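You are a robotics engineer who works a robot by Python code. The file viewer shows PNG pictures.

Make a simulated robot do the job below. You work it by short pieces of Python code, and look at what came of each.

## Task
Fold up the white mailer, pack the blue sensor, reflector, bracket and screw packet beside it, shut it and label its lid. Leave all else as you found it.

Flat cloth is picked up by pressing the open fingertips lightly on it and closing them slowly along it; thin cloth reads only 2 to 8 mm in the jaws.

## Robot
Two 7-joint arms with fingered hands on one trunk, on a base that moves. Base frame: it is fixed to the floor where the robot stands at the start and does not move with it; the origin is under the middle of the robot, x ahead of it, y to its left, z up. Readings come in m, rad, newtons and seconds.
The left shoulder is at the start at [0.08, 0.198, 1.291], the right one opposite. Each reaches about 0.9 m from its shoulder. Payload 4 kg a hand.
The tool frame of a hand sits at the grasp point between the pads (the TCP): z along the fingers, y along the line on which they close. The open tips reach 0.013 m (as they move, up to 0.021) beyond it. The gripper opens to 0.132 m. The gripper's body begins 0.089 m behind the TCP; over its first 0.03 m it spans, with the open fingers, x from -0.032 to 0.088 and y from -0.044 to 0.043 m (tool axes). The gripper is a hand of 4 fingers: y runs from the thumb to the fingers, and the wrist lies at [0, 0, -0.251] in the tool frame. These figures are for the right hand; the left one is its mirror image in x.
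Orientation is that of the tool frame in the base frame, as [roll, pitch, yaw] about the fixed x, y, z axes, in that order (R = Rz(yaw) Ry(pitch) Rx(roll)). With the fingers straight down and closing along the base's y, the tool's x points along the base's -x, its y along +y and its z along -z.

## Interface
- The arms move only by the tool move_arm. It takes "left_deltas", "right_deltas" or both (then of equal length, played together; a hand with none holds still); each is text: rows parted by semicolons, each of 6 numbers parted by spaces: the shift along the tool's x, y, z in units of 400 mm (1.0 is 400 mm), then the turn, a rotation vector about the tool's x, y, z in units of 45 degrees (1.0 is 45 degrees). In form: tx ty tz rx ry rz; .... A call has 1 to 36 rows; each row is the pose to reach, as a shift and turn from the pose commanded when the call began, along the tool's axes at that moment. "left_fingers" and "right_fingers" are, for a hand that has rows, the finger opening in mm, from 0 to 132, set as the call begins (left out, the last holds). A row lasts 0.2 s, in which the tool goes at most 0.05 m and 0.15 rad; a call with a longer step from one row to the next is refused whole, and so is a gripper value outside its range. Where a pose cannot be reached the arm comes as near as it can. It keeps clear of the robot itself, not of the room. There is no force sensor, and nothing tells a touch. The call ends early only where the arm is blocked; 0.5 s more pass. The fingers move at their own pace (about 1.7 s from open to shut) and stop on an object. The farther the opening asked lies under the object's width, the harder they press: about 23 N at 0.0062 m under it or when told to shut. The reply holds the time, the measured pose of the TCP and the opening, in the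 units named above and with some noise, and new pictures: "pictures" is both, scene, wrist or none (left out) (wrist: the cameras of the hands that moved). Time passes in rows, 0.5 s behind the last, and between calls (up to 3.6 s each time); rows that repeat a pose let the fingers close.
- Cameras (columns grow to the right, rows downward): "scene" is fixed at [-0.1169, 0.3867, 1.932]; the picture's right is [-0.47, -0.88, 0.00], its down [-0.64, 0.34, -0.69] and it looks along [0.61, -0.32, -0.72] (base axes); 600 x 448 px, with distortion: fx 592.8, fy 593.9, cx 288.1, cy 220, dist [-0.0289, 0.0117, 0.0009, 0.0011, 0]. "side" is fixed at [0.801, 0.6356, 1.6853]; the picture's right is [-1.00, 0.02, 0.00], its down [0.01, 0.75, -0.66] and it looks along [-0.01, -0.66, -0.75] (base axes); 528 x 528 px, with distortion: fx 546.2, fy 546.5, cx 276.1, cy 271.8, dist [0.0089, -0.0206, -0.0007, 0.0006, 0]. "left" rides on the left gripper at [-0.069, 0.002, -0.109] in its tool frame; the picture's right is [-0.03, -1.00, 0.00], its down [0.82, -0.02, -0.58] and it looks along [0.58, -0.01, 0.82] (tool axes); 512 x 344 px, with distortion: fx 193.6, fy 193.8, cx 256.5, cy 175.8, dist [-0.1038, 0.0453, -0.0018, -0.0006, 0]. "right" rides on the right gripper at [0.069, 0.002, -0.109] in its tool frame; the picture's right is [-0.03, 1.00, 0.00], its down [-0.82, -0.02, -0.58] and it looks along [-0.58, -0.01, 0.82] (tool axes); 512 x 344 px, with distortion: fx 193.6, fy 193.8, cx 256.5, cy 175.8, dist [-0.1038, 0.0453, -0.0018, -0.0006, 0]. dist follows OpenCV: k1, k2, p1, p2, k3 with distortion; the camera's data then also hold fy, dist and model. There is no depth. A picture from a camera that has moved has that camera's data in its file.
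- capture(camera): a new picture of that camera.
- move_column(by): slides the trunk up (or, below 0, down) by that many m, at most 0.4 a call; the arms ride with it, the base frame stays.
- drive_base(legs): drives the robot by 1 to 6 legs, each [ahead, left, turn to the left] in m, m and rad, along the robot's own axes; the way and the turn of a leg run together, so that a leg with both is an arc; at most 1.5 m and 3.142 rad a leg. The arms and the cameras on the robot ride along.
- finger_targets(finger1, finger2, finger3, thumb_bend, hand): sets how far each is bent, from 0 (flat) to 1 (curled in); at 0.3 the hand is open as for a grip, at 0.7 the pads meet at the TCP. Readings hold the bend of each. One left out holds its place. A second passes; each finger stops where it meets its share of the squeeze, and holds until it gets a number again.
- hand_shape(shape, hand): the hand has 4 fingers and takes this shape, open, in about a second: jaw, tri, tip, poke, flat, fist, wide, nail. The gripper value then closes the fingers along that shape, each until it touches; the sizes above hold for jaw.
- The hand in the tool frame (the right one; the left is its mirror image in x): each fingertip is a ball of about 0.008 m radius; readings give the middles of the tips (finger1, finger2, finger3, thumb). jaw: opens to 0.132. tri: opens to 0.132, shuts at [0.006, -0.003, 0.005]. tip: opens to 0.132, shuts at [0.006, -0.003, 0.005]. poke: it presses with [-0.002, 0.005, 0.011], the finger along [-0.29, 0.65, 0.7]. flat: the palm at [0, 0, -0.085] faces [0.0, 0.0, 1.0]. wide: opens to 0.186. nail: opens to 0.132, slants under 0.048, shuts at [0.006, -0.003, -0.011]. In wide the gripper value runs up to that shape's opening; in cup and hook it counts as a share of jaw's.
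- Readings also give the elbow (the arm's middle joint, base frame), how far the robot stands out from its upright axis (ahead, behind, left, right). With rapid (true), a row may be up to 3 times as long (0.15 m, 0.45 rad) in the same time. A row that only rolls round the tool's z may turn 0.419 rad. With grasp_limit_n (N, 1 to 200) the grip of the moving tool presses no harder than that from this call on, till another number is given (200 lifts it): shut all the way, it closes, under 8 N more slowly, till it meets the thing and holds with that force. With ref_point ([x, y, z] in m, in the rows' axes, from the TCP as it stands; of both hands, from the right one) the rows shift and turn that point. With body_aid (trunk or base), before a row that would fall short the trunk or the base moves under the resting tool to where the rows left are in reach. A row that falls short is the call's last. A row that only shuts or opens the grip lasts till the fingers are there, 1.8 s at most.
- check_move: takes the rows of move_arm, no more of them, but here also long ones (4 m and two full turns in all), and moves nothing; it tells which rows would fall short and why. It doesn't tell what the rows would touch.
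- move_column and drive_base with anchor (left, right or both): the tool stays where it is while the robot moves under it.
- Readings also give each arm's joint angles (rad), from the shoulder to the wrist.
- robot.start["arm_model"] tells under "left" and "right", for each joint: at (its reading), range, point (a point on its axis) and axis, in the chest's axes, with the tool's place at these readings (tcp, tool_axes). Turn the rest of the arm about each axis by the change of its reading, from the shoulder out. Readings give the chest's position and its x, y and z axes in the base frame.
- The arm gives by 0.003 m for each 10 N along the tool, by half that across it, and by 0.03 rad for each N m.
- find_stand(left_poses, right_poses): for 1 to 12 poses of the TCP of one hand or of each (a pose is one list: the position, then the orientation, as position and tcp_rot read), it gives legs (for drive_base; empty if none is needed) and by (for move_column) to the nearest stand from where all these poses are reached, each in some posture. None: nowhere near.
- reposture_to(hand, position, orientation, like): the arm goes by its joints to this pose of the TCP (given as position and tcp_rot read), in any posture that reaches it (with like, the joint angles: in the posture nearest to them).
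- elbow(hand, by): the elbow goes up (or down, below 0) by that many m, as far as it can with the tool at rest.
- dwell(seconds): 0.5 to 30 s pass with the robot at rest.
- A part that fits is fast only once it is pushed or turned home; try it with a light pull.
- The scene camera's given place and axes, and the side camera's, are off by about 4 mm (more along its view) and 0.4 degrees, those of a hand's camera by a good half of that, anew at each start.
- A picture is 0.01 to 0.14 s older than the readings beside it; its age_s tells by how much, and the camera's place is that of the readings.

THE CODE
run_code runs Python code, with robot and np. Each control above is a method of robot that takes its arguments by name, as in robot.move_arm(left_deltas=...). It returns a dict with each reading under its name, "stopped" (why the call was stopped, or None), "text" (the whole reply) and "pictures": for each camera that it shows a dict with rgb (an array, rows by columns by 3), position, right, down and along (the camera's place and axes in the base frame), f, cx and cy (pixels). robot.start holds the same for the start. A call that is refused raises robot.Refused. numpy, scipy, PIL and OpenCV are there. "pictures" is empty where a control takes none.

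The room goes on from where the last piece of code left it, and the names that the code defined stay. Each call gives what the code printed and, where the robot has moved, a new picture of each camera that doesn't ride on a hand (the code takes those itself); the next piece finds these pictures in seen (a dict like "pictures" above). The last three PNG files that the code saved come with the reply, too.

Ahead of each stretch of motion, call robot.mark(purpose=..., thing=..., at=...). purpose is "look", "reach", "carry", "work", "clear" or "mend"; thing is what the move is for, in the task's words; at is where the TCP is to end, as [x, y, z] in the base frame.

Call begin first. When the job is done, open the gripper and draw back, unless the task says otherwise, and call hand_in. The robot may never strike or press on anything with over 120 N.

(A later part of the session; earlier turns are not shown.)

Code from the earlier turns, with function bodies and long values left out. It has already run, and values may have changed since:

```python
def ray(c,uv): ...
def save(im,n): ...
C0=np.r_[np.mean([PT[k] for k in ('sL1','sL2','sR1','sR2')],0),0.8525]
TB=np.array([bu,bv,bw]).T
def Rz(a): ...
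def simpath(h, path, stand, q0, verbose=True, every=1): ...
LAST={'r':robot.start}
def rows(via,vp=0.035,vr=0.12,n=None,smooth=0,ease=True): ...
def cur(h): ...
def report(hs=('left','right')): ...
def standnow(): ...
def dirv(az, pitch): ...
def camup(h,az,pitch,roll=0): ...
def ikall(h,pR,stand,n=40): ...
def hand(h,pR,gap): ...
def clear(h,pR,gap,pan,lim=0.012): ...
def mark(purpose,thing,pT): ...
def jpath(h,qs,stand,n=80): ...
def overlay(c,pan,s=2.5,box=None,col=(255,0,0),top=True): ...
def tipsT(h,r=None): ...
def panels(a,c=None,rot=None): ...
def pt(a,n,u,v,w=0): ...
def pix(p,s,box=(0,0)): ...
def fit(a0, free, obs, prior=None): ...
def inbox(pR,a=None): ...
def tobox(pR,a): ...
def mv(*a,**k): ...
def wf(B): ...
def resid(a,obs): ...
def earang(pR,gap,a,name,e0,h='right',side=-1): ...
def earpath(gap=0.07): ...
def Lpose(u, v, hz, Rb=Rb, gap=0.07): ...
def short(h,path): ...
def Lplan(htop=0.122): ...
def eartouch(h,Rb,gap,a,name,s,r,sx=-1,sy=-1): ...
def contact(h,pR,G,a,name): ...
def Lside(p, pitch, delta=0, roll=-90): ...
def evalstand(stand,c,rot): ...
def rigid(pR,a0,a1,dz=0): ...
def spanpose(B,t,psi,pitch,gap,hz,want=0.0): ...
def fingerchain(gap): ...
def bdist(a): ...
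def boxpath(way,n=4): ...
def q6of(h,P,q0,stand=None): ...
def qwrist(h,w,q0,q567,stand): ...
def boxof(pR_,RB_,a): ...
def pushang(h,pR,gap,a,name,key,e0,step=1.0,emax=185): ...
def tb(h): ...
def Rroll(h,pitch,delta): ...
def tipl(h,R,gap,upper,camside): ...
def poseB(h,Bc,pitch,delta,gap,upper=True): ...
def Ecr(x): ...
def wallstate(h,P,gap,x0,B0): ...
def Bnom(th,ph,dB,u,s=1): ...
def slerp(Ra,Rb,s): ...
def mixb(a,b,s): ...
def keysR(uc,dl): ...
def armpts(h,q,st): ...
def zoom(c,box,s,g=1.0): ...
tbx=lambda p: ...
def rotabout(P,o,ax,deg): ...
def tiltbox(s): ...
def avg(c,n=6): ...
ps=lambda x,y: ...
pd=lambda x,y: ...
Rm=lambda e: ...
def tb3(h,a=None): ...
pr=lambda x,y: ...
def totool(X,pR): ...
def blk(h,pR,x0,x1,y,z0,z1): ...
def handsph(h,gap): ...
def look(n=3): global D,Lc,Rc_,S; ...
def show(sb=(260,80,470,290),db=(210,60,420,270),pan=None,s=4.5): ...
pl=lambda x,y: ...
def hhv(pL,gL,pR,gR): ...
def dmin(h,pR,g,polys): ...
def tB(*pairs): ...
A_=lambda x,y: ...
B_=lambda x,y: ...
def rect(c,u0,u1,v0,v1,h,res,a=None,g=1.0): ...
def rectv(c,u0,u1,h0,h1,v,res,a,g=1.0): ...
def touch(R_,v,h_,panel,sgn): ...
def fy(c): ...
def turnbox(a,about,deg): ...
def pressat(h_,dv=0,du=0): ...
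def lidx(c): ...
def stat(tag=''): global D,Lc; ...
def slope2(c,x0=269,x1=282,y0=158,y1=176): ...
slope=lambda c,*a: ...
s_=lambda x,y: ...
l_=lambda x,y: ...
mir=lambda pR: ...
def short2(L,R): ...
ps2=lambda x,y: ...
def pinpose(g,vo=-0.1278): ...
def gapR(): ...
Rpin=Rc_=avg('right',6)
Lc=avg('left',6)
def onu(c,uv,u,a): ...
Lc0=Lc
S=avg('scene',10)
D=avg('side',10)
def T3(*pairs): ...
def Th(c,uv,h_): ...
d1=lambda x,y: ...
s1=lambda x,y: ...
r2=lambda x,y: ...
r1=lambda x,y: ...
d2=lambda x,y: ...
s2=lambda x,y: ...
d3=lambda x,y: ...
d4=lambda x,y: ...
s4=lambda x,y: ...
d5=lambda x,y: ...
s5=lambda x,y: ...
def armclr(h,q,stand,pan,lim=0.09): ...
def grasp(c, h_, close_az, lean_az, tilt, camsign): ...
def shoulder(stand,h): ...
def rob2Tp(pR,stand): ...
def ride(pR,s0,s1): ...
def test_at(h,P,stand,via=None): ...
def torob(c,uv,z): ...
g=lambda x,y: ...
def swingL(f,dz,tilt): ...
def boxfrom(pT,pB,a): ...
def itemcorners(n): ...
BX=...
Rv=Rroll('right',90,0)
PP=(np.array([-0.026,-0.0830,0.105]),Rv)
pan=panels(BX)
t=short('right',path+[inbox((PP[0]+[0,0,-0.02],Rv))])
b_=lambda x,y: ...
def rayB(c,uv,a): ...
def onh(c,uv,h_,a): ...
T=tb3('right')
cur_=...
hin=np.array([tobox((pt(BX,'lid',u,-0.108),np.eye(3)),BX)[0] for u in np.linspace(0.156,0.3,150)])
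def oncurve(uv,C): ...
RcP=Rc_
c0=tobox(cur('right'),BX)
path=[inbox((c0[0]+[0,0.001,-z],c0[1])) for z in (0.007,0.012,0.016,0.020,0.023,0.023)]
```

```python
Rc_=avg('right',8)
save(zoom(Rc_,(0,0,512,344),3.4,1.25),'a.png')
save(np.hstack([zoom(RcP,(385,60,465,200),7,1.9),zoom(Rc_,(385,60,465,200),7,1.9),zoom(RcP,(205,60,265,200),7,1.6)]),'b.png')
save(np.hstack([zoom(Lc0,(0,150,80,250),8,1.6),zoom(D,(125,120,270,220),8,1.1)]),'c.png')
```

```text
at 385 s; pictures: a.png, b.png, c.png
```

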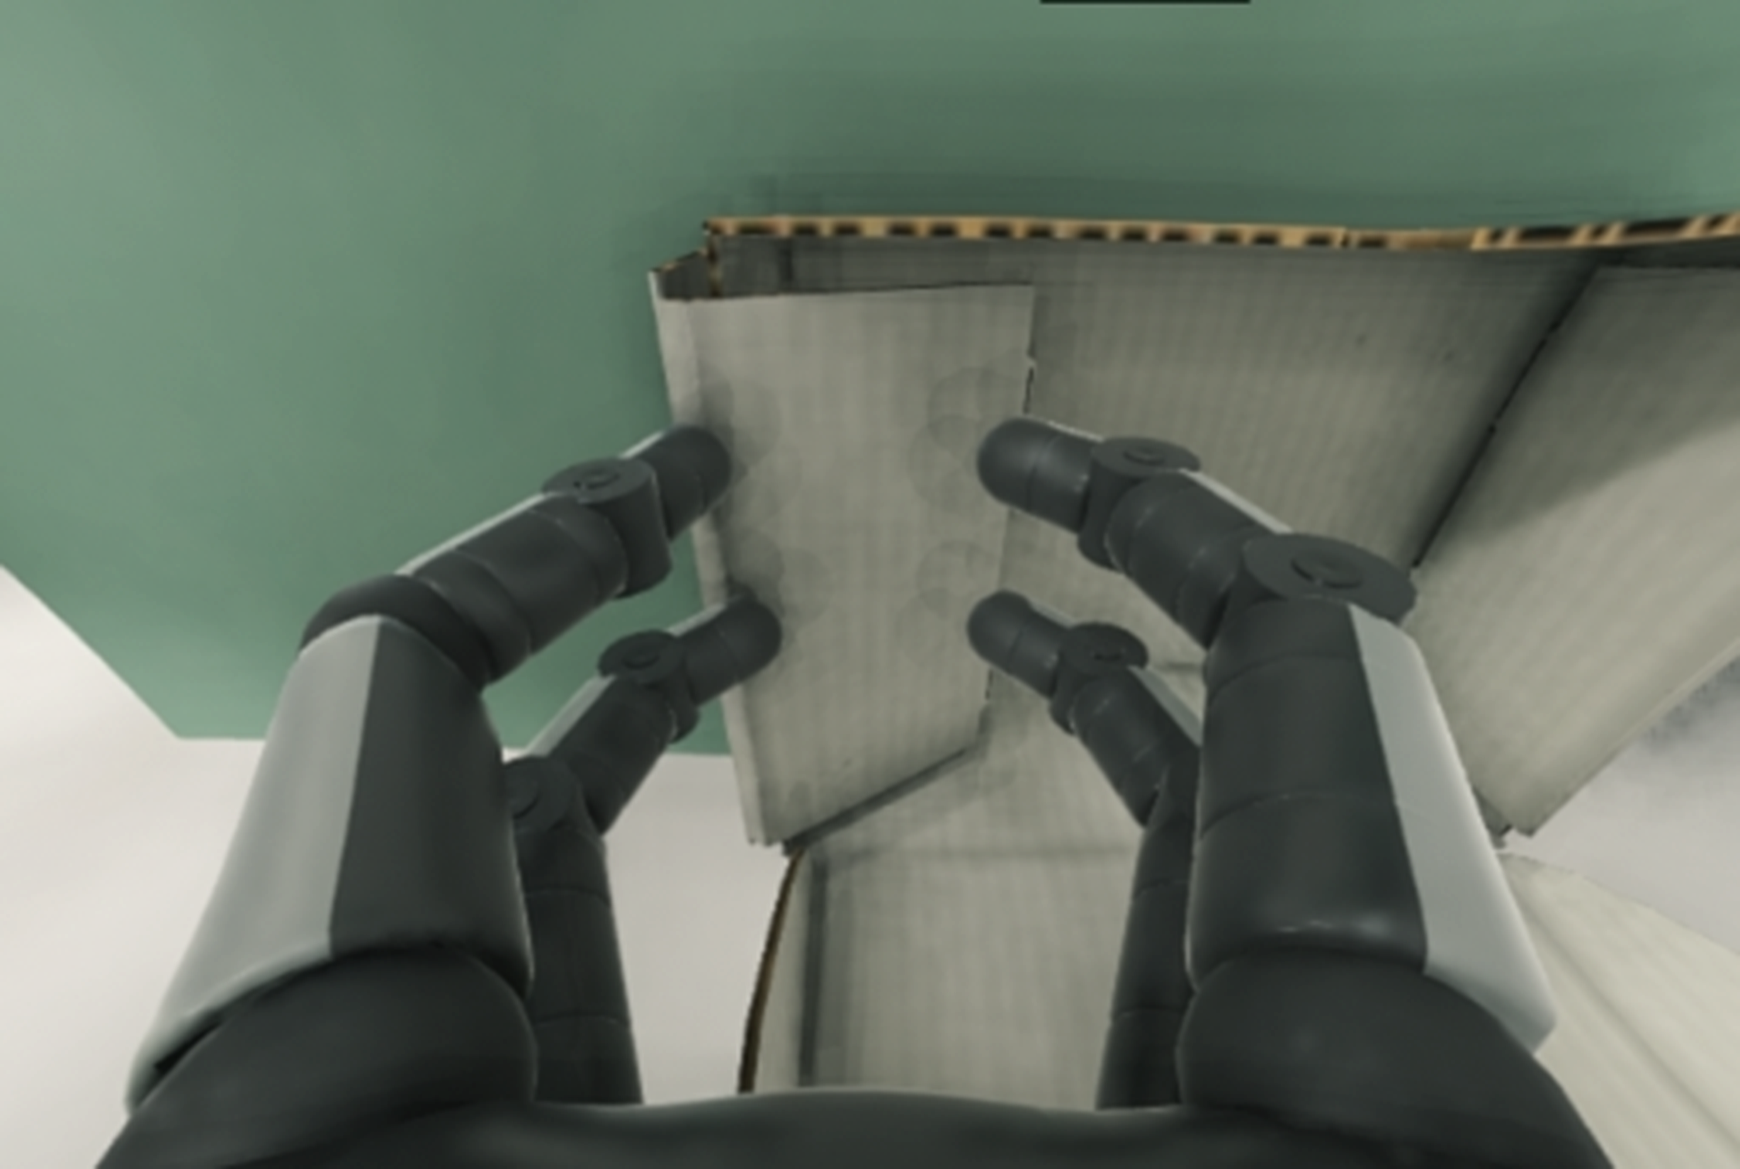

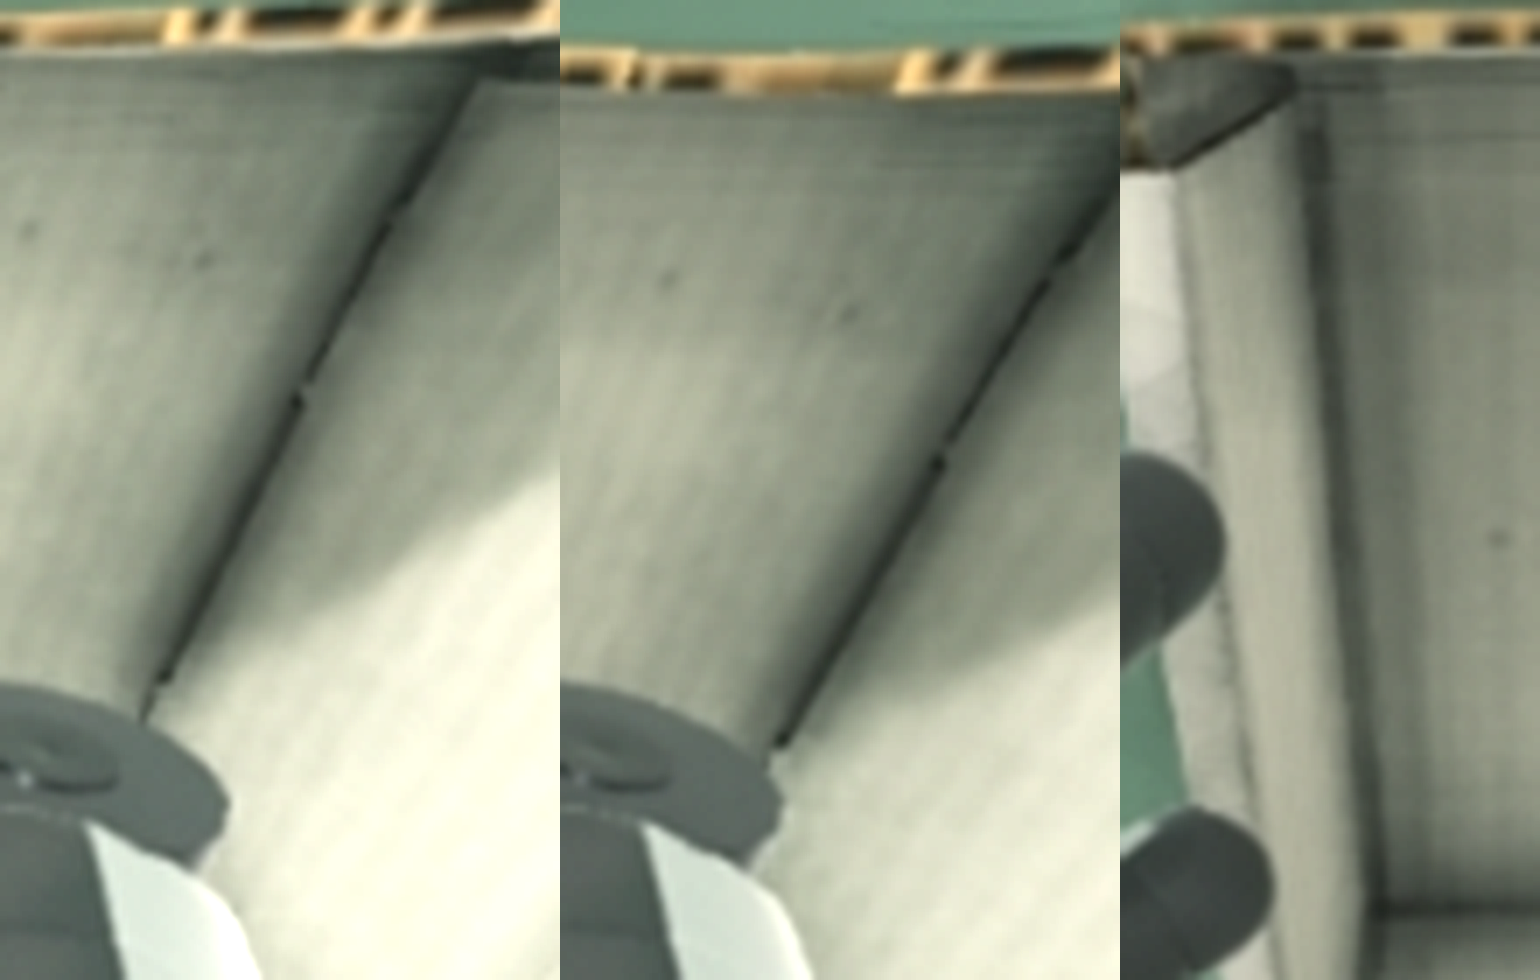

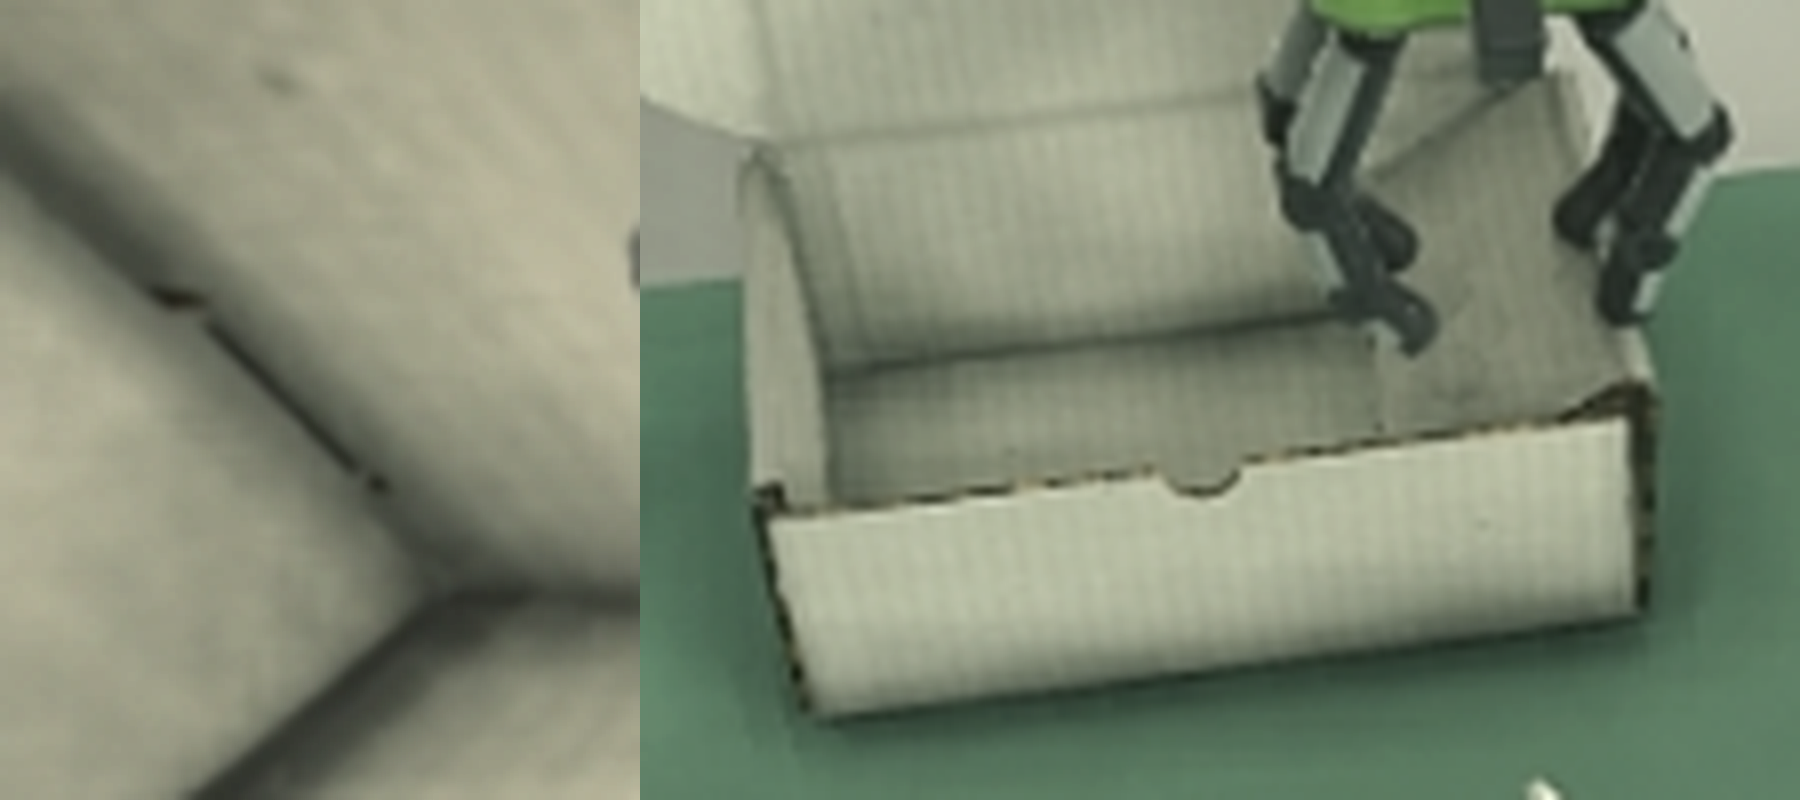

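```python
a_=lambda x,y:pix((x,y),3.4); c_=lambda x,y:pix((x-640,y),8,(125,120))
obs=[(Rc_,a_(708,226),'F',(-0.156,-0.115)),(Rc_,a_(1100,232),'F',(-0.156,-0.1),(-0.156,0.1)),(Rc_,a_(1700,222),'F',(-0.156,-0.1),(-0.156,0.1)),(Rc_,a_(656,271),'oR',(-0.0775,-0.197)),(Rc_,a_(753,841),'oR',(0.0775,-0.197)),
(Rc_,a_(1033,285),'iR',(-0.071,-0.282)),(Rc_,a_(978,742),'iR',(0.071,-0.282)),(Rc_,a_(1600,268),'base',(-0.071,0.1095,0.001)),(Rc_,a_(1420,565),'base',(-0.071,0.1095,0.001),(0.071,0.1095,0.001)),(Rc_,a_(1185,665),'base',(0.076,0.1),(0.076,-0.1)),
(D,c_(1632,415),'F',(-0.156,-0.115)),(D,c_(768,516),'F',(-0.156,0.115)),(D,c_(1640,615),'base',(-0.0785,-0.1175,-0.002)),(D,c_(815,720),'base',(-0.0785,0.1175,-0.002)),(D,c_(1000,358),'base',(0.076,0.1),(0.076,-0.1))]
BX=fit(dict(BX,oR=87,iR=125),['cu','cv','rot','F','oR','iR'],obs); print([(a,float(c)) for a,b,c in resid(BX,obs)]); print(tb3('right'))
st=standnow(); qL=np.array(LAST['r']['left_joint angles']); qR=np.array(LAST['r']['right_joint angles']); pan=panels(BX)
def armarm(qa,qb,stand):
    def P(h,q): A=armpts(h,q,stand); return np.vstack([A[i]+(A[i+1]-A[i])*t for i in range(1,6) for t in np.linspace(0,1,7)])
    return round(float(np.linalg.norm(P('left',qa)[:,None]-P('right',qb)[None],axis=2).min()),3)
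def armhand(h,q,stand,pR,gap):
    A=armpts(h,q,stand); P=np.vstack([A[i]+(A[i+1]-A[i])*t for i in range(1,6) for t in np.linspace(0,1,9)]); X,r,k=hand('right' if h=='left' else 'left',pR,gap)
    return round(float((np.linalg.norm(P[:,None]-X[None],axis=2)-r[None]).min()),3)
for tilt in (22,28):
  for cs in (1,-1):
    g=grasp((0.004,0.055),0.012,90,0,tilt,cs); g=(g[0],g[1]); P=inbox(g)
    sol=[q for q in ikall('left',P,st,14) if q[5]<0]
    print(tilt,cs,'camdir',np.round(-g[1][:,0],2),[(np.round(q,2).tolist(),armclr('left',q,st,pan),armarm(q,qR,st),armhand('left',q,st,cur('right'),0.04)) for q in sol[:1]],clear('left',P,0,pan))
```

```text
{'cu': (0.2894, 0.0008), 'cv': (-0.1096, 0.0007), 'rot': (-90.9637, 0.2684), 'F': (83.7366, 0.6943), 'oR': (82.6239, 0.8567), 'iR': (126.667, 1.0851)} rms 0.96 max 3.24
[('F', 2.4), ('F', 0.1), ('F', 0.2), ('oR', 2.6), ('oR', 2.1), ('iR', 1.2), ('iR', 1.4), ('base', 4.6), ('base', 4.1), ('base', 0.8), ('F', 3.4), ('F', 2.2), ('base', 3.0), ('base', 3.2), ('base', 0.1)]
[[-0.0465 -0.0741  0.0886]
 [-0.0109 -0.0731  0.0884]
 [-0.009  -0.1091  0.0887]
 [-0.0454 -0.1167  0.089 ]]
22 1 camdir [-0.93  0.   -0.37] [] ['base/tip -9', 'F/cam 2', 'eFL/fing 12', 'iL/fing 7', 'table/tip -5']
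22 -1 camdir [ 0.93 -0.    0.37] [] ['base/tip -9', 'eFL/fing 12', 'iL/fing 7', 'table/tip -5']
28 1 camdir [-0.88  0.   -0.47] [([-0.02, 1.11, 0.02, 0.31, 0.92, -1.53, -2.43], {}, 0.134, 0.065)] ['base/tip -8', 'F/cam 7', 'eFL/fing 12', 'iL/fing 7', 'table/tip -6']
28 -1 camdir [ 0.88 -0.    0.47] [([-0.02, 1.14, -0.11, 0.46, 0.94, -1.58, 0.75], {}, 0.135, 0.062)] ['base/tip -8', 'eFL/fing 12', 'iL/fing 7', 'table/tip -6']
at 385 s; pictures: none, as the robot has not moved
```

```python
def tipsof(h,pR,g):
    y,z=fingerchain(g)[3]; return np.array([[0.018,y,z],[-0.018,y,z],[-0.018,-y,z],[0.018,-y,z]])@pR[1].T+pR[0]
Rposes=[(cur('right'),0.04),(inbox((np.array([-0.03,-0.1135,0.036]),Rroll('right',90,0))),0.0),(inbox((np.array([-0.03,-0.093,0.062]),Rroll('right',73,0))),0.06),(inbox((np.array([-0.03,-0.085,0.085]),Rroll('right',55,0))),0.09)]
res=[]
for az in (-95,-85,-75):
  for pit in (50,56,62):
    for v0 in (0.03,0.045,0.06):
        R=camup('left',az,pit,0); c=inbox((np.array([0.0 if pit>55 else 0.015,v0,0.0]),np.eye(3)))[0]
        T=tipsof('left',(np.zeros(3),R),0); low=T[np.argsort(T[:,2])[:2]].mean(0); P=(c+[0,0,0.008]-low,R)
        q,e=simpath('left',[P],st,np.array([0,1,0.1,0.4,0.9,-1.5,0.75]),False); w=P[0]-0.251*R[:,2]
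        d=np.linalg.norm(w-np.r_[shoulder(st,'left'),st[3]-C0[2]])
        print(az,pit,v0,'e%.3f'%e,'d%.3f'%d,min(armhand('left',q,st,*x) for x in Rposes),armarm(q,qR,st),round(min(hhv(P,0,*x) for x in Rposes),3),[c for c in clear('left',P,0,pan) if not c.startswith(('base','table'))],armclr('left',q,st,pan))
```

```text
-95 50 0.03 e0.000 d0.628 0.06 0.155 0.022 ['F/palm 6'] {}
-95 50 0.045 e0.000 d0.642 0.068 0.155 0.037 ['F/palm 6'] {}
-95 50 0.06 e0.014 d0.655 0.075 0.157 0.051 ['F/palm 6', 'eFL/fing 4', 'eBL/fing 7', 'oL/fing 7', 'iL/fing -0'] {}
-95 56 0.03 e0.000 d0.624 0.059 0.145 0.02 [] {}
-95 56 0.045 e0.000 d0.638 0.066 0.146 0.035 [] {}
-95 56 0.06 e0.006 d0.651 0.087 0.146 0.05 ['eFL/fing 5', 'eBL/fing 8', 'oL/fing 7', 'iL/fing 0'] {}
-95 62 0.03 e0.000 d0.627 0.051 0.123 0.019 [] {}
-95 62 0.045 e0.000 d0.641 0.061 0.125 0.034 [] {}
-95 62 0.06 e0.009 d0.654 0.079 0.127 0.049 ['eFL/fing 5', 'eBL/fing 8', 'oL/fing 8', 'iL/fing 1'] {}
-85 50 0.03 e0.000 d0.605 0.051 0.15 0.011 ['F/palm 6'] {}
-85 50 0.045 e0.000 d0.618 0.055 0.153 0.025 ['F/palm 6'] {}
-85 50 0.06 e0.000 d0.632 0.062 0.155 0.04 ['F/palm 6', 'eFL/fing 10', 'eBL/fing 8', 'oL/fing 10', 'iL/fing 3'] {}
-85 56 0.03 e0.000 d0.605 0.05 0.14 0.013 [] {}
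-85 56 0.045 e0.000 d0.618 0.055 0.143 0.028 [] {}
-85 56 0.06 e0.000 d0.631 0.062 0.146 0.043 ['eFL/fing 9', 'eBL/fing 11', 'oL/fing 9', 'iL/fing 2'] {}
-85 62 0.03 e0.000 d0.611 0.041 0.118 0.013 [] {}
-85 62 0.045 e0.000 d0.625 0.048 0.123 0.028 [] {}
-85 62 0.06 e0.000 d0.638 0.057 0.124 0.042 ['eFL/fing 9', 'eBL/fing 8', 'oL/fing 9', 'iL/fing 2'] {}
-75 50 0.03 e0.000 d0.584 0.039 0.139 -0.003 ['F/palm 7'] {}
-75 50 0.045 e0.000 d0.597 0.043 0.143 0.011 ['F/palm 7'] {}
-75 50 0.06 e0.000 d0.610 0.049 0.147 0.026 ['F/palm 7', 'iL/fing 5'] {}
-75 56 0.03 e0.000 d0.587 0.039 0.13 0.002 ['F/palm 11'] {}
-75 56 0.045 e0.000 d0.600 0.044 0.135 0.016 ['F/palm 11'] {}
-75 56 0.06 e0.000 d0.613 0.049 0.138 0.03 ['F/palm 11', 'eFL/fing 8', 'oL/fing 10', 'iL/fing 3'] {}
-75 62 0.03 e0.000 d0.597 0.034 0.111 0.004 [] {}
-75 62 0.045 e0.000 d0.610 0.038 0.114 0.018 [] {}
-75 62 0.06 e0.000 d0.623 0.045 0.119 0.032 ['eFL/fing 8', 'eBL/fing 10', 'oL/fing 9', 'iL/fing 2'] {}
at 385 s; pictures: none, as the robot has not moved
```

```python
RL=camup('left',-93,55,0); c=inbox((np.array([0.004,0.043,0.0]),np.eye(3)))[0]
T=tipsof('left',(np.zeros(3),RL),0); lowL=T[np.argsort(T[:,2])[:2]].mean(0); LH=(c+[0,0,0.0095]-lowL,RL); l0=cur('left')
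viaL=[l0,(np.array([0.015,0.46,0.145]),slerp(l0[1],RL,0.3)),(np.array([0.09,0.21,0.145]),slerp(l0[1],RL,0.65)),(np.array([0.26,0.06,0.14]),RL),(np.array([0.325,-0.06,0.12]),RL),(LH[0]+[0,0.012,0.035],RL),(LH[0]+[0,0.002,0.008],RL)]
pL=rows(viaL,smooth=5,vp=0.04,vr=0.13); q=qL
for i,x in enumerate(pL):
    g=max(0,0.1-0.006*i); q,e=simpath('left',[x],st,q,False); print(i,np.round(x[0],3),'e%.3f'%e,np.round(q,2),clear('left',x,g,pan,0.02),armclr('left',q,st,pan),armarm(q,qR,st),armhand('left',q,st,cur('right'),0.04),round(hhv(x,g,cur('right'),0.04),3))
print(short('left',pL+[(LH[0]+[0,0,-0.009],RL)]))
```

```text
0 [0.002 0.672 0.141] e0.000 [ 1.44 -0.24  1.32  1.15  0.76 -2.2  -1.03] [] {} 0.32 0.473 0.586
1 [0.005 0.633 0.142] e0.000 [ 1.38 -0.3   1.32  1.25  0.85 -2.39 -0.83] [] {} 0.314 0.471 0.559
2 [0.007 0.593 0.143] e0.000 [ 1.32 -0.39  1.38  1.3   0.95 -2.55 -0.62] [] {} 0.306 0.468 0.532
3 [0.009 0.554 0.143] e0.000 [ 1.25 -0.51  1.49  1.3   1.04 -2.67 -0.42] [] {} 0.296 0.463 0.498
4 [0.012 0.514 0.144] e0.000 [ 1.18 -0.63  1.6   1.3   1.14 -2.79 -0.22] [] {} 0.288 0.458 0.463
5 [0.014 0.475 0.145] e0.010 [ 1.1  -0.76  1.64  1.37  1.19 -2.84 -0.05] [] {} 0.285 0.449 0.429
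6 [0.022 0.436 0.145] e0.022 [ 1.01 -0.85  1.64  1.44  1.21 -2.84  0.08] [] {} 0.288 0.438 0.394
7 [0.033 0.399 0.145] e0.033 [ 0.91 -0.91  1.64  1.49  1.24 -2.84  0.23] [] {} 0.296 0.425 0.359
8 [0.045 0.361 0.145] e0.041 [ 0.82 -0.95  1.64  1.51  1.29 -2.84  0.39] [] {} 0.306 0.395 0.324
9 [0.056 0.323 0.145] e0.047 [ 0.72 -0.96  1.64  1.51  1.34 -2.84  0.55] [] {} 0.319 0.366 0.29
10 [0.068 0.285 0.145] e0.050 [ 0.63 -0.95  1.64  1.48  1.41 -2.84  0.71] [] {} 0.331 0.338 0.254
11 [0.079 0.247 0.145] e0.050 [ 0.55 -0.91  1.64  1.43  1.48 -2.84  0.88] [] {} 0.343 0.309 0.219
12 [0.093 0.211 0.145] e0.046 [ 0.47 -0.82  1.64  1.34  1.56 -2.84  1.03] [] {} 0.339 0.28 0.183
13 [0.121 0.183 0.144] e0.037 [ 0.43 -0.63  1.64  1.12  1.64 -2.84  1.15] [] {} 0.321 0.253 0.152
14 [0.151 0.156 0.143] e0.020 [ 0.4  -0.43  1.64  0.88  1.71 -2.84  1.24] [] {} 0.302 0.235 0.123
15 [0.18  0.13  0.142] e0.000 [ 0.37 -0.26  1.64  0.66  1.72 -2.8   1.28] [] {} 0.286 0.223 0.099
16 [0.21  0.104 0.141] e0.000 [ 0.35 -0.09  1.46  0.65  1.69 -2.68  1.26] [] {} 0.271 0.206 0.078
17 [0.24  0.078 0.141] e0.000 [ 0.32  0.07  1.28  0.66  1.65 -2.56  1.24] [] {} 0.259 0.193 0.059
18 [0.266 0.049 0.138] e0.000 [ 0.28  0.22  1.1   0.67  1.59 -2.45  1.21] [] {} 0.243 0.178 0.043
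19 [0.285 0.014 0.132] e0.000 [ 0.22  0.35  0.94  0.68  1.51 -2.35  1.18] [] {} 0.218 0.157 0.031
20 [ 0.303 -0.02   0.127] e0.000 [ 0.16  0.49  0.77  0.67  1.42 -2.24  1.13] [] {} 0.197 0.143 0.035
21 [ 0.321 -0.054  0.119] e0.000 [ 0.11  0.64  0.59  0.65  1.34 -2.13  1.07] [] {} 0.181 0.132 0.031
22 [ 0.328 -0.083  0.094] e0.000 [ 0.07  0.74  0.43  0.64  1.25 -1.99  0.98] [] {} 0.17 0.11 0.027
23 [ 0.331 -0.109  0.064] e0.000 [ 0.03  0.83  0.27  0.6   1.17 -1.84  0.88] [] {} 0.155 0.084 0.031
24 [ 0.332 -0.12   0.043] e0.000 [ 0.01  0.89  0.17  0.57  1.12 -1.75  0.81] ['base/tip 19', 'iL/fing 18'] {} 0.148 0.071 0.035
25 [ 0.332 -0.124  0.032] e0.000 [ 0.    0.93  0.12  0.54  1.1  -1.7   0.78] ['base/tip 8', 'F/palm 20', 'iL/fing 18', 'table/tip 12'] {} 0.147 0.065 0.036
left hand would fall short: row 6, 7, 8, 9, 10, 11, 12, 13, 14, 15, 16, 17, 18, 19, 20, 21, 22, 23, 24, 25, 26, 27 (row 6: joint 3, 6 at its end (1 is at the shoulder); short by 0.019 m and 0.035 rad; another p
at 385 s; pictures: scene, side
```

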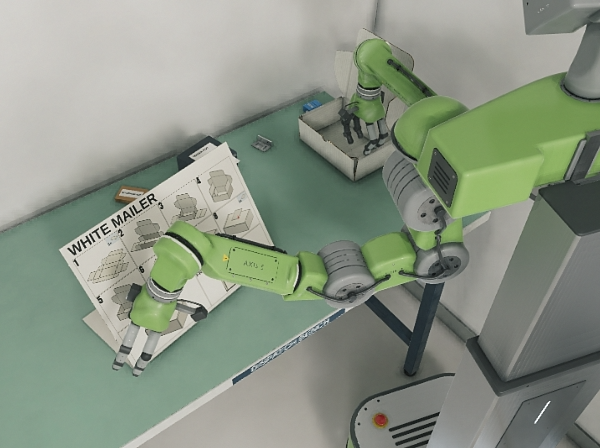

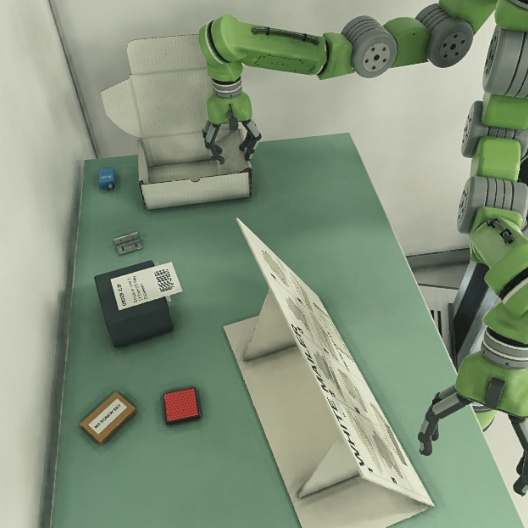

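```python
shL=np.r_[shoulder(st,'left'),0]
def wcyl(az,d,h_): return shL+dirv(az,0)*d+[0,0,h_]
Pc=(np.array([0.315,-0.035,0.14]),RL); qc,e=simpath('left',[Pc],st,np.array([0.15,0.5,0.77,0.67,1.4,-2.2,1.1]),False)
qa=qwrist('left',wcyl(48,0.36,0.42),[1.19,-0.1,1.4,1.0,0,0,0],[0.7,-1.35,-0.7],st)
qb=qwrist('left',wcyl(10,0.38,0.45),[0.53,0.0,1.4,0.9,0,0,0],[0.8,-1.3,0.0],st)
qb2=qwrist('left',wcyl(-7,0.46,0.42),[0.25,0.3,1.2,0.7,0,0,0],[1.25,-1.85,0.75],st)
J=jpath('left',[qL,qa,qb,qb2,qc],st,60); J[0]=cur('left')
viaL=J+[(np.array([0.329,-0.08,0.10]),RL),(LH[0]+[0,0.012,0.035],RL),(LH[0]+[0,0.002,0.008],RL)]
pL=rows(viaL,smooth=3,vp=0.045,vr=0.14); q=qL
for i,x in enumerate(pL):
    g=max(0,0.1-0.006*i); q,e=simpath('left',[x],st,q,False); print(i,np.round(x[0],3),'e%.3f'%e,np.round(q,2),clear('left',x,g,pan,0.035),armclr('left',q,st,pan,0.11),armhand('left',q,st,cur('right'),0.04),round(hhv(x,g,cur('right'),0.04),3))
print(short('left',(pL+[(LH[0]+[0,0,-0.009],RL)])[:36]))
```

```text
0 [0.012 0.697 0.152] e0.000 [ 1.47 -0.19  1.28  1.14  0.73 -2.08 -1.1 ] [] {} 0.473 0.6
1 [0.038 0.706 0.175] e0.000 [ 1.45 -0.14  1.18  1.24  0.73 -2.01 -1.05] ['board/tip 29'] {} 0.473 0.595
2 [0.064 0.711 0.2  ] e0.000 [ 1.43 -0.09  1.1   1.32  0.73 -1.92 -1.01] ['board/tip 23'] {} 0.473 0.59
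3 [0.089 0.712 0.227] e0.000 [ 1.41 -0.06  1.04  1.39  0.72 -1.83 -0.98] ['board/tip 19'] {} 0.473 0.583
4 [0.114 0.709 0.256] e0.000 [ 1.39 -0.03  1.    1.46  0.72 -1.73 -0.94] ['board/tip 16'] {} 0.472 0.575
5 [0.139 0.701 0.287] e0.000 [ 1.36 -0.01  0.96  1.51  0.71 -1.64 -0.9 ] ['board/tip 15'] {} 0.471 0.565
6 [0.163 0.687 0.318] e0.000 [ 1.32  0.01  0.93  1.56  0.71 -1.55 -0.85] [] {} 0.469 0.554
7 [0.188 0.667 0.348] e0.000 [ 1.28  0.03  0.9   1.6   0.7  -1.46 -0.8 ] [] {} 0.466 0.54
8 [0.213 0.642 0.375] e0.000 [ 1.23  0.04  0.88  1.63  0.7  -1.39 -0.74] [] {} 0.461 0.525
9 [0.238 0.613 0.398] e0.000 [ 1.17  0.06  0.87  1.65  0.7  -1.33 -0.68] [] {} 0.454 0.509
10 [0.262 0.581 0.417] e0.000 [ 1.11  0.07  0.86  1.66  0.7  -1.29 -0.62] [] {} 0.445 0.485
11 [0.285 0.546 0.431] e0.000 [ 1.04  0.09  0.85  1.67  0.7  -1.25 -0.56] [] {} 0.434 0.46
12 [0.306 0.509 0.442] e0.000 [ 0.97  0.1   0.85  1.67  0.7  -1.23 -0.49] [] {} 0.42 0.435
13 [0.326 0.47  0.45 ] e0.000 [ 0.9   0.12  0.85  1.66  0.71 -1.22 -0.42] [] {} 0.406 0.405
14 [0.344 0.43  0.456] e0.000 [ 0.83  0.14  0.84  1.65  0.71 -1.22 -0.35] [] {} 0.39 0.373
15 [0.36  0.388 0.458] e0.000 [ 0.76  0.15  0.84  1.64  0.72 -1.22 -0.28] [] {} 0.373 0.341
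16 [0.373 0.346 0.458] e0.000 [ 0.69  0.17  0.84  1.63  0.74 -1.24 -0.2 ] [] {} 0.355 0.309
17 [0.384 0.303 0.455] e0.000 [ 0.62  0.18  0.84  1.61  0.76 -1.26 -0.12] [] {} 0.337 0.277
18 [0.392 0.259 0.449] e0.000 [ 0.56  0.19  0.84  1.58  0.79 -1.29 -0.04] [] {} 0.32 0.247
19 [0.396 0.216 0.439] e0.000 [ 0.5   0.21  0.84  1.56  0.82 -1.33  0.05] [] {} 0.304 0.217
20 [0.398 0.175 0.426] e0.000 [ 0.44  0.22  0.84  1.53  0.87 -1.38  0.15] [] {} 0.289 0.19
21 [0.397 0.137 0.41 ] e0.000 [ 0.39  0.23  0.84  1.49  0.92 -1.44  0.24] [] {} 0.266 0.165
22 [0.393 0.102 0.391] e0.000 [ 0.35  0.25  0.84  1.45  0.98 -1.5   0.34] [] {} 0.244 0.143
23 [0.387 0.072 0.371] e0.000 [ 0.32  0.26  0.84  1.41  1.04 -1.58  0.43] [] {} 0.224 0.123
24 [0.38  0.045 0.348] e0.000 [ 0.29  0.28  0.84  1.36  1.1  -1.65  0.53] [] {} 0.206 0.105
25 [0.372 0.023 0.325] e0.000 [ 0.26  0.3   0.83  1.31  1.17 -1.73  0.62] [] {} 0.19 0.088
26 [0.364 0.004 0.299] e0.000 [ 0.24  0.32  0.82  1.24  1.23 -1.81  0.71] [] {} 0.176 0.074
27 [ 0.356 -0.011  0.272] e0.000 [ 0.22  0.35  0.8   1.17  1.28 -1.9   0.8 ] [] {} 0.164 0.062
28 [ 0.349 -0.022  0.245] e0.000 [ 0.2   0.4   0.78  1.08  1.32 -1.97  0.88] [] {} 0.155 0.054
29 [ 0.343 -0.03   0.216] e0.000 [ 0.18  0.45  0.75  0.99  1.36 -2.05  0.96] [] {} 0.149 0.051
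30 [ 0.335 -0.034  0.188] e0.000 [ 0.17  0.5   0.71  0.89  1.39 -2.12  1.03] [] {} 0.146 0.05
31 [ 0.325 -0.035  0.16 ] e0.000 [ 0.15  0.56  0.67  0.79  1.41 -2.19  1.11] [] {} 0.144 0.043
32 [ 0.318 -0.046  0.13 ] e0.000 [ 0.12  0.63  0.59  0.71  1.39 -2.2   1.13] ['F/tip 30'] {} 0.136 0.034
33 [ 0.328 -0.078  0.101] e0.000 [ 0.08  0.74  0.41  0.68  1.28 -2.04  1.02] ['F/fing 29'] {} 0.116 0.029
34 [ 0.331 -0.107  0.068] e0.000 [ 0.03  0.83  0.26  0.63  1.18 -1.87  0.9 ] ['F/fing 30', 'eFL/fing 28', 'oL/fing 30', 'iL/fing 23'] {} 0.087 0.031
35 [ 0.332 -0.12   0.044] e0.000 [ 0.01  0.89  0.16  0.58  1.13 -1.76  0.82] ['base/tip 21', 'F/palm 27', 'eFL/fing 23', 'eBL/fing 33', 'oL/fing 25', 'iL/fing 18', 'table/tip 24'] {} 0.071 0.035
36 [ 0.332 -0.124  0.032] e0.000 [ 0.    0.93  0.11  0.55  1.1  -1.7   0.78] ['base/tip 8', 'F/palm 20', 'eFL/fing 23', 'eBL/fing 27', 'oL/fing 25', 'iL/fing 18', 'table/tip 12'] {} 0.065 0.036
every row is in reach
at 385 s; pictures: scene, side
```

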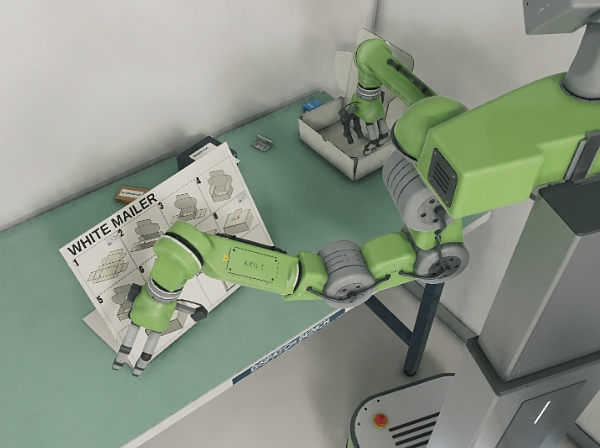

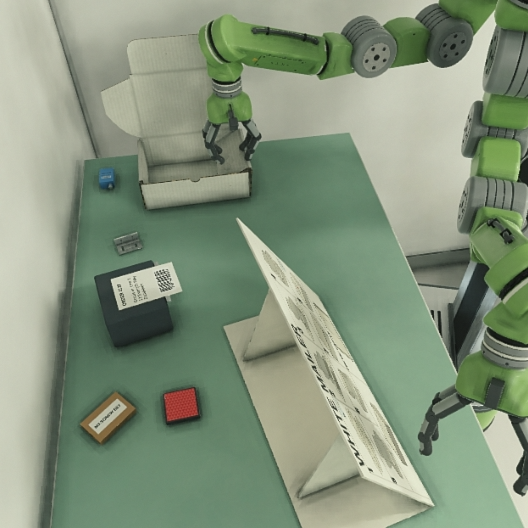

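```python
q1_=qwrist('left',wcyl(64,0.36,0.41),[1.47,-0.1,1.4,1.0,0,0,0],[0.7,-1.85,-1.0],st)
qa=qwrist('left',wcyl(42,0.37,0.41),[1.1,-0.1,1.4,1.0,0,0,0],[0.7,-1.52,-0.6],st)
qb=qwrist('left',wcyl(14,0.39,0.41),[0.6,0.0,1.4,0.9,0,0,0],[0.85,-1.52,0.0],st)
qb2=qwrist('left',wcyl(-5,0.46,0.39),[0.25,0.3,1.2,0.7,0,0,0],[1.25,-1.95,0.75],st)
J=jpath('left',[qL,q1_,qa,qb,qb2,qc],st,60); J[0]=cur('left')
pL=rows(J,smooth=3,vp=0.047,vr=0.14); q=qL; bad=False
for i,x in enumerate(pL):
    g=max(0,0.1-0.004*i); q,e=simpath('left',[x],st,q,False); c=clear('left',x,g,pan,0.035); a=armclr('left',q,st,pan,0.11)
    if c or a or i%5==0: print(i,np.round(x[0],3),'e%.3f'%e,np.round(q,2),c,a,round(hhv(x,g,cur('right'),0.04),3))
    if clear('left',x,g,pan,0.018) or armclr('left',q,st,pan,0.085): bad=True
t=short('left',pL); print(len(pL),t,bad)
if 'fall short' not in t and not bad:
    mark('mend','white mailer',LH[0])
    r=mv(L=pL,lf=0,grasp_limit_n=200)
    if r['left_opening']<0.012:
        p2=rows([cur('left'),(np.array([0.329,-0.08,0.10]),RL),(LH[0]+[0,0.012,0.035],RL),(LH[0]+[0,0.001,0.002],RL)],smooth=3,vp=0.03)+[(LH[0]+[0,0,z],RL) for z in (-0.004,-0.009)]
        r=mv(L=p2); print(tb3('left')); report(['right'])
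    look(3); show(sb=(270,20,480,230),db=(100,20,310,230))
```

```text
0 [0.001 0.703 0.157] e0.000 [ 1.48 -0.19  1.28  1.15  0.72 -2.09 -1.12] [] {} 0.604
5 [0.091 0.714 0.3  ] e0.000 [ 1.41 -0.04  0.98  1.58  0.67 -1.71 -0.97] [] {} 0.574
8 [0.203 0.643 0.327] e0.000 [ 1.21  0.02  0.9   1.61  0.69 -1.57 -0.74] ['board/tip 22'] {} 0.52
9 [0.237 0.612 0.332] e0.000 [ 1.14  0.04  0.88  1.61  0.69 -1.54 -0.67] ['board/fing 28'] {} 0.497
10 [0.268 0.579 0.336] e0.000 [ 1.08  0.06  0.87  1.6   0.7  -1.51 -0.59] [] {} 0.467
15 [0.371 0.378 0.346] e0.000 [ 0.73  0.1   0.83  1.58  0.77 -1.47 -0.2 ] [] {} 0.316
20 [0.387 0.162 0.301] e0.000 [ 0.44  0.16  0.84  1.44  1.   -1.66  0.3 ] [] {} 0.164
25 [0.345 0.01  0.215] e0.000 [ 0.23  0.31  0.81  1.12  1.29 -2.    0.83] [] {} 0.063
30 [ 0.315 -0.035  0.14 ] e0.000 [ 0.14  0.6   0.65  0.71  1.43 -2.25  1.16] [] {} 0.038
31 every row is in reach False
TEXT ["left joints allow a turn about the tool's z of: [4.363, -2.094]"]
rows 31 clock 391.4
left T [ 0.3124 -0.0347  0.1415] err mm [-2.6  0.3  1.5] deg [ 0.3 -0.2  0.1] open 0.0 q [0.143, 0.531, 1.136, 0.098, 1.262, -2.007, 0.906]
TEXT ["left joints allow a turn about the tool's z of: [3.665, -2.443]"]
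rows 9 clock 393.8
left T [ 0.3321 -0.1253  0.0244] err mm [0.4 0.8 9.5] deg [ 0.2 -0.4  0.2] open 0.0 q [0.003, 0.873, 0.419, 0.173, 1.056, -1.559, 0.646]
[[0.0326 0.047  0.0303]
 [0.003  0.0481 0.0105]
 [0.0021 0.037  0.0108]
 [0.0326 0.039  0.0305]]
right T [ 0.201  -0.0809  0.09  ] err mm [-1.2 -0.8  8. ] deg [-0.1 -0.1 -0.5] open 0.0389 q [-0.469, 0.586, 0.784, 0.517, 0.918, -2.414, 1.038]
at 394 s; pictures: scene, side, a.png, b.png
```

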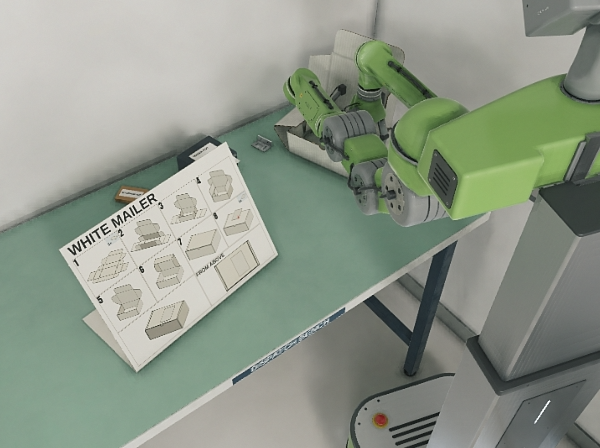

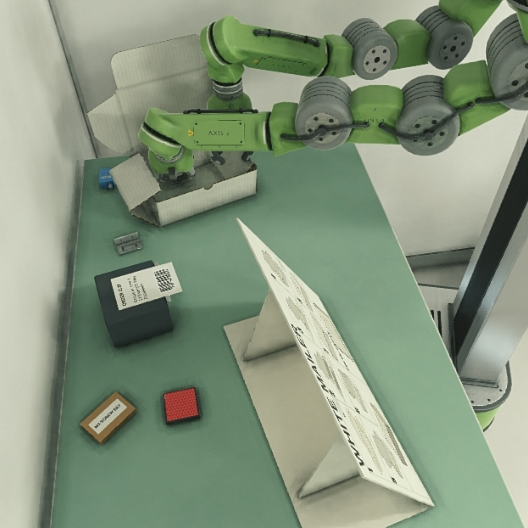

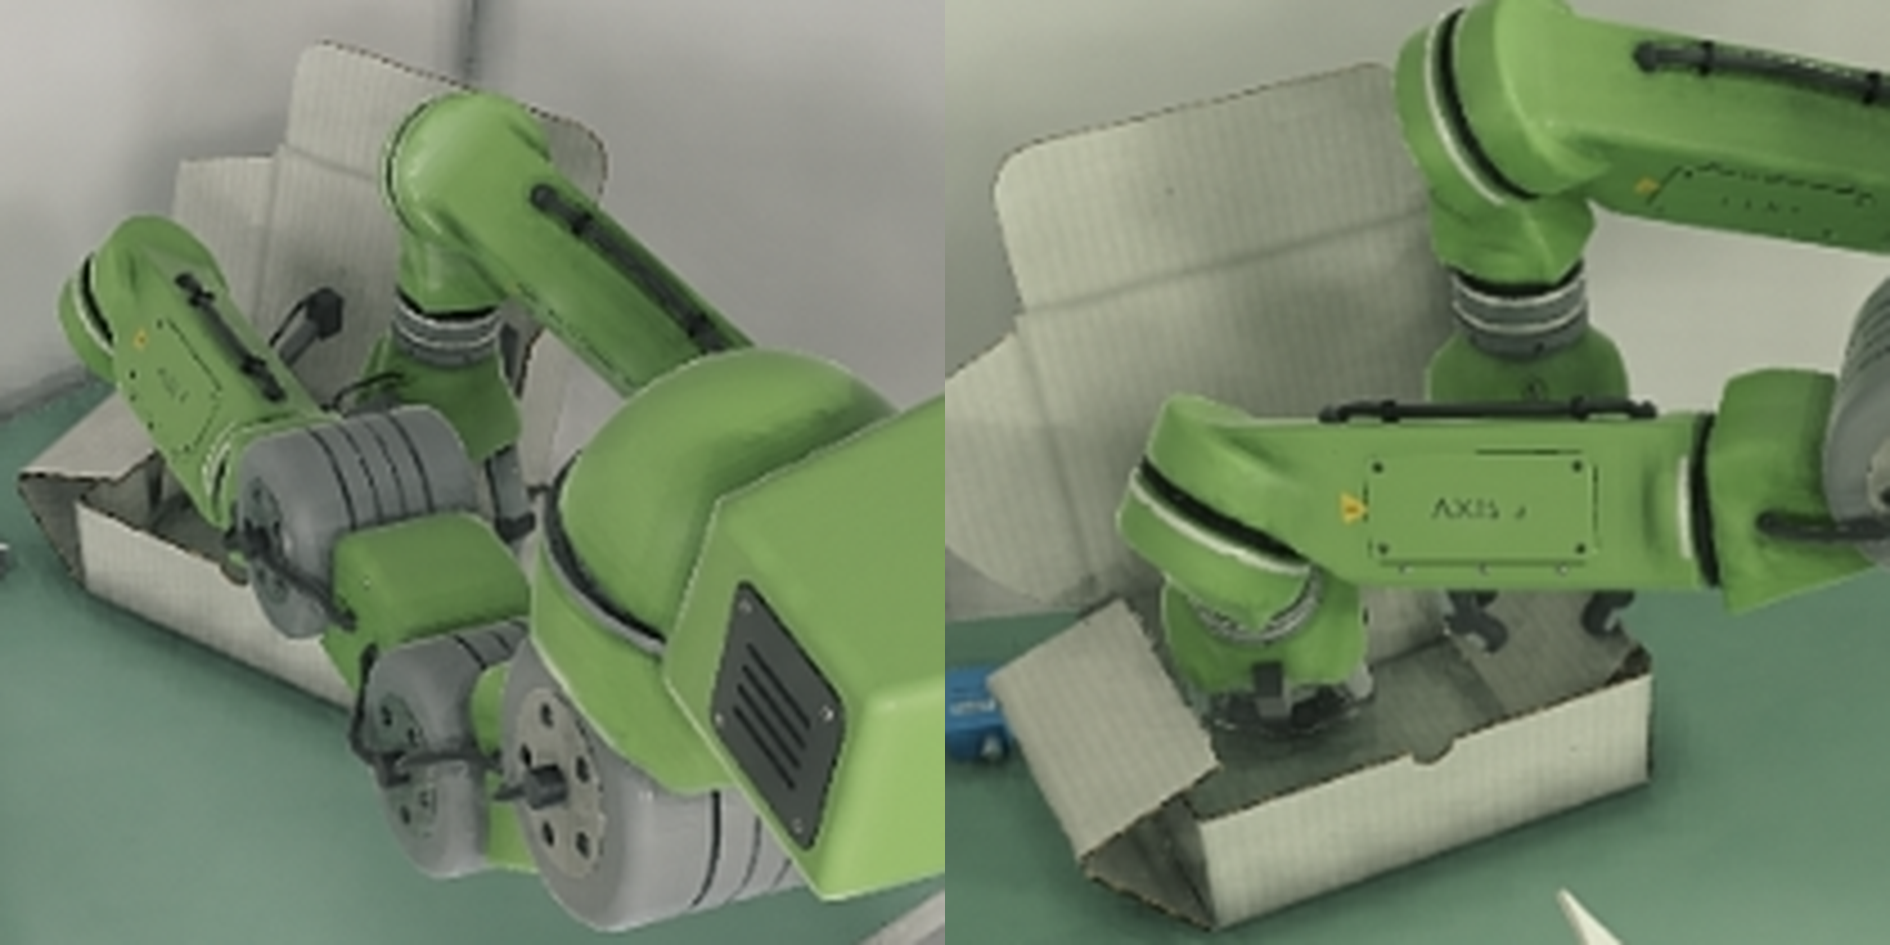

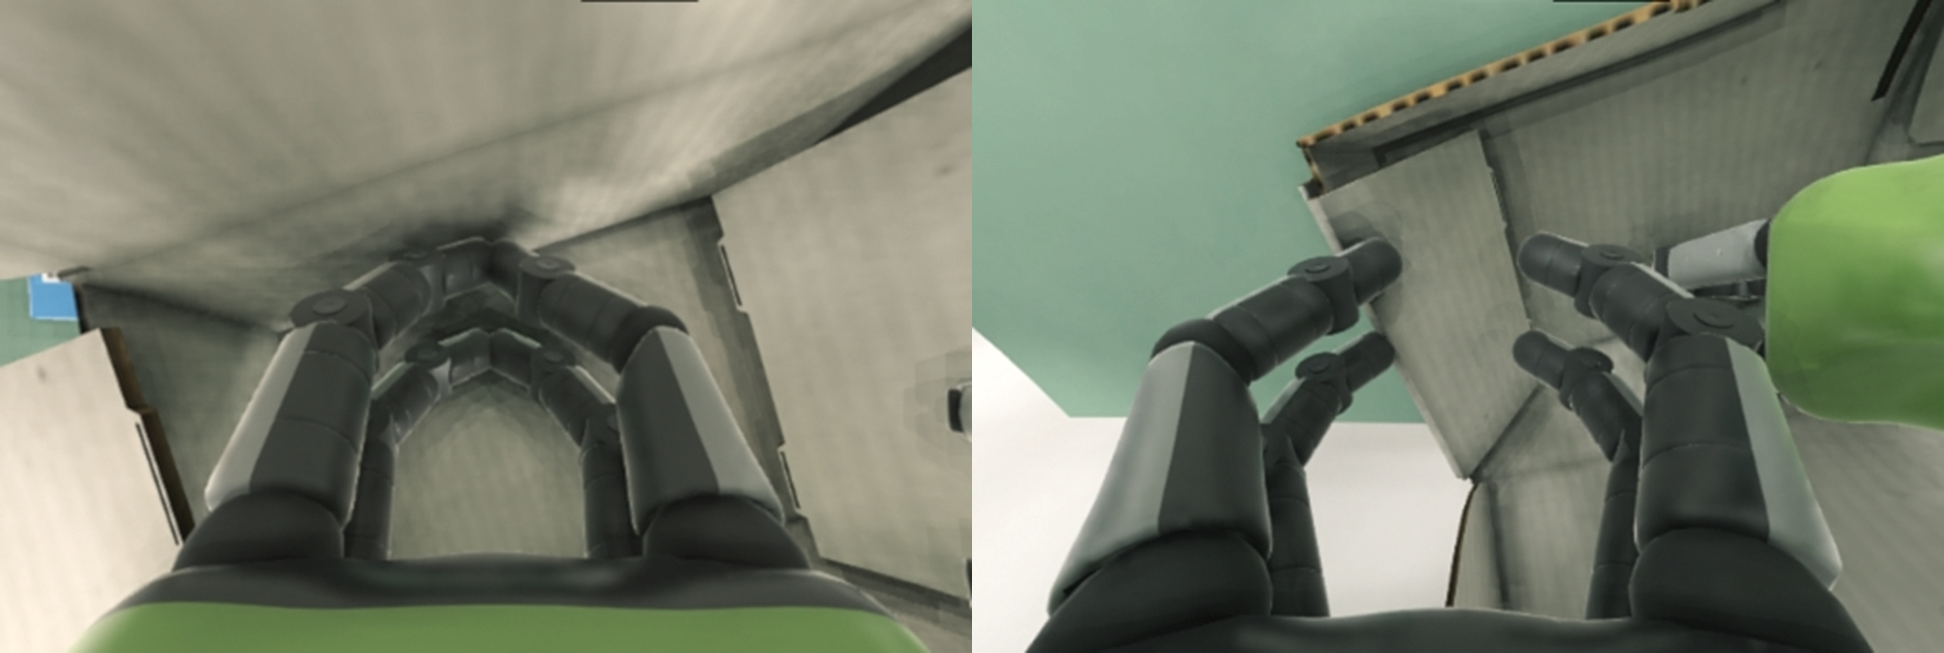

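```python
look(6)
save(zoom(Rc_,(0,0,512,344),3.4,1.2),'a.png'); save(zoom(Lc,(0,0,512,344),3.4,1.2),'b.png'); save(np.hstack([zoom(D,(80,100,280,260),6,1.1),zoom(S,(240,85,340,185),7,1.1).repeat(1,0)[:700].tolist() and np.pad(zoom(S,(240,85,340,185),7,1.1),((0,260),(0,0),(0,0)))]),'c.png')
print(LAST['r']['right_bend'],LAST['r']['right_fingertips'],tipsT('right'))
```

```text
[0.58, 0.58, 0.56, 0.59] [[0.018, 0.0268, 0.0057], [-0.0178, 0.0285, 0.0053], [-0.0181, -0.0304, 0.006], [0.0175, -0.0241, 0.0036]] [[ 0.2279 -0.063   0.0843]
 [ 0.2294 -0.0988  0.0848]
 [ 0.1705 -0.0988  0.084 ]
 [ 0.177  -0.0632  0.0863]]
at 394 s; pictures: a.png, b.png, c.png
```

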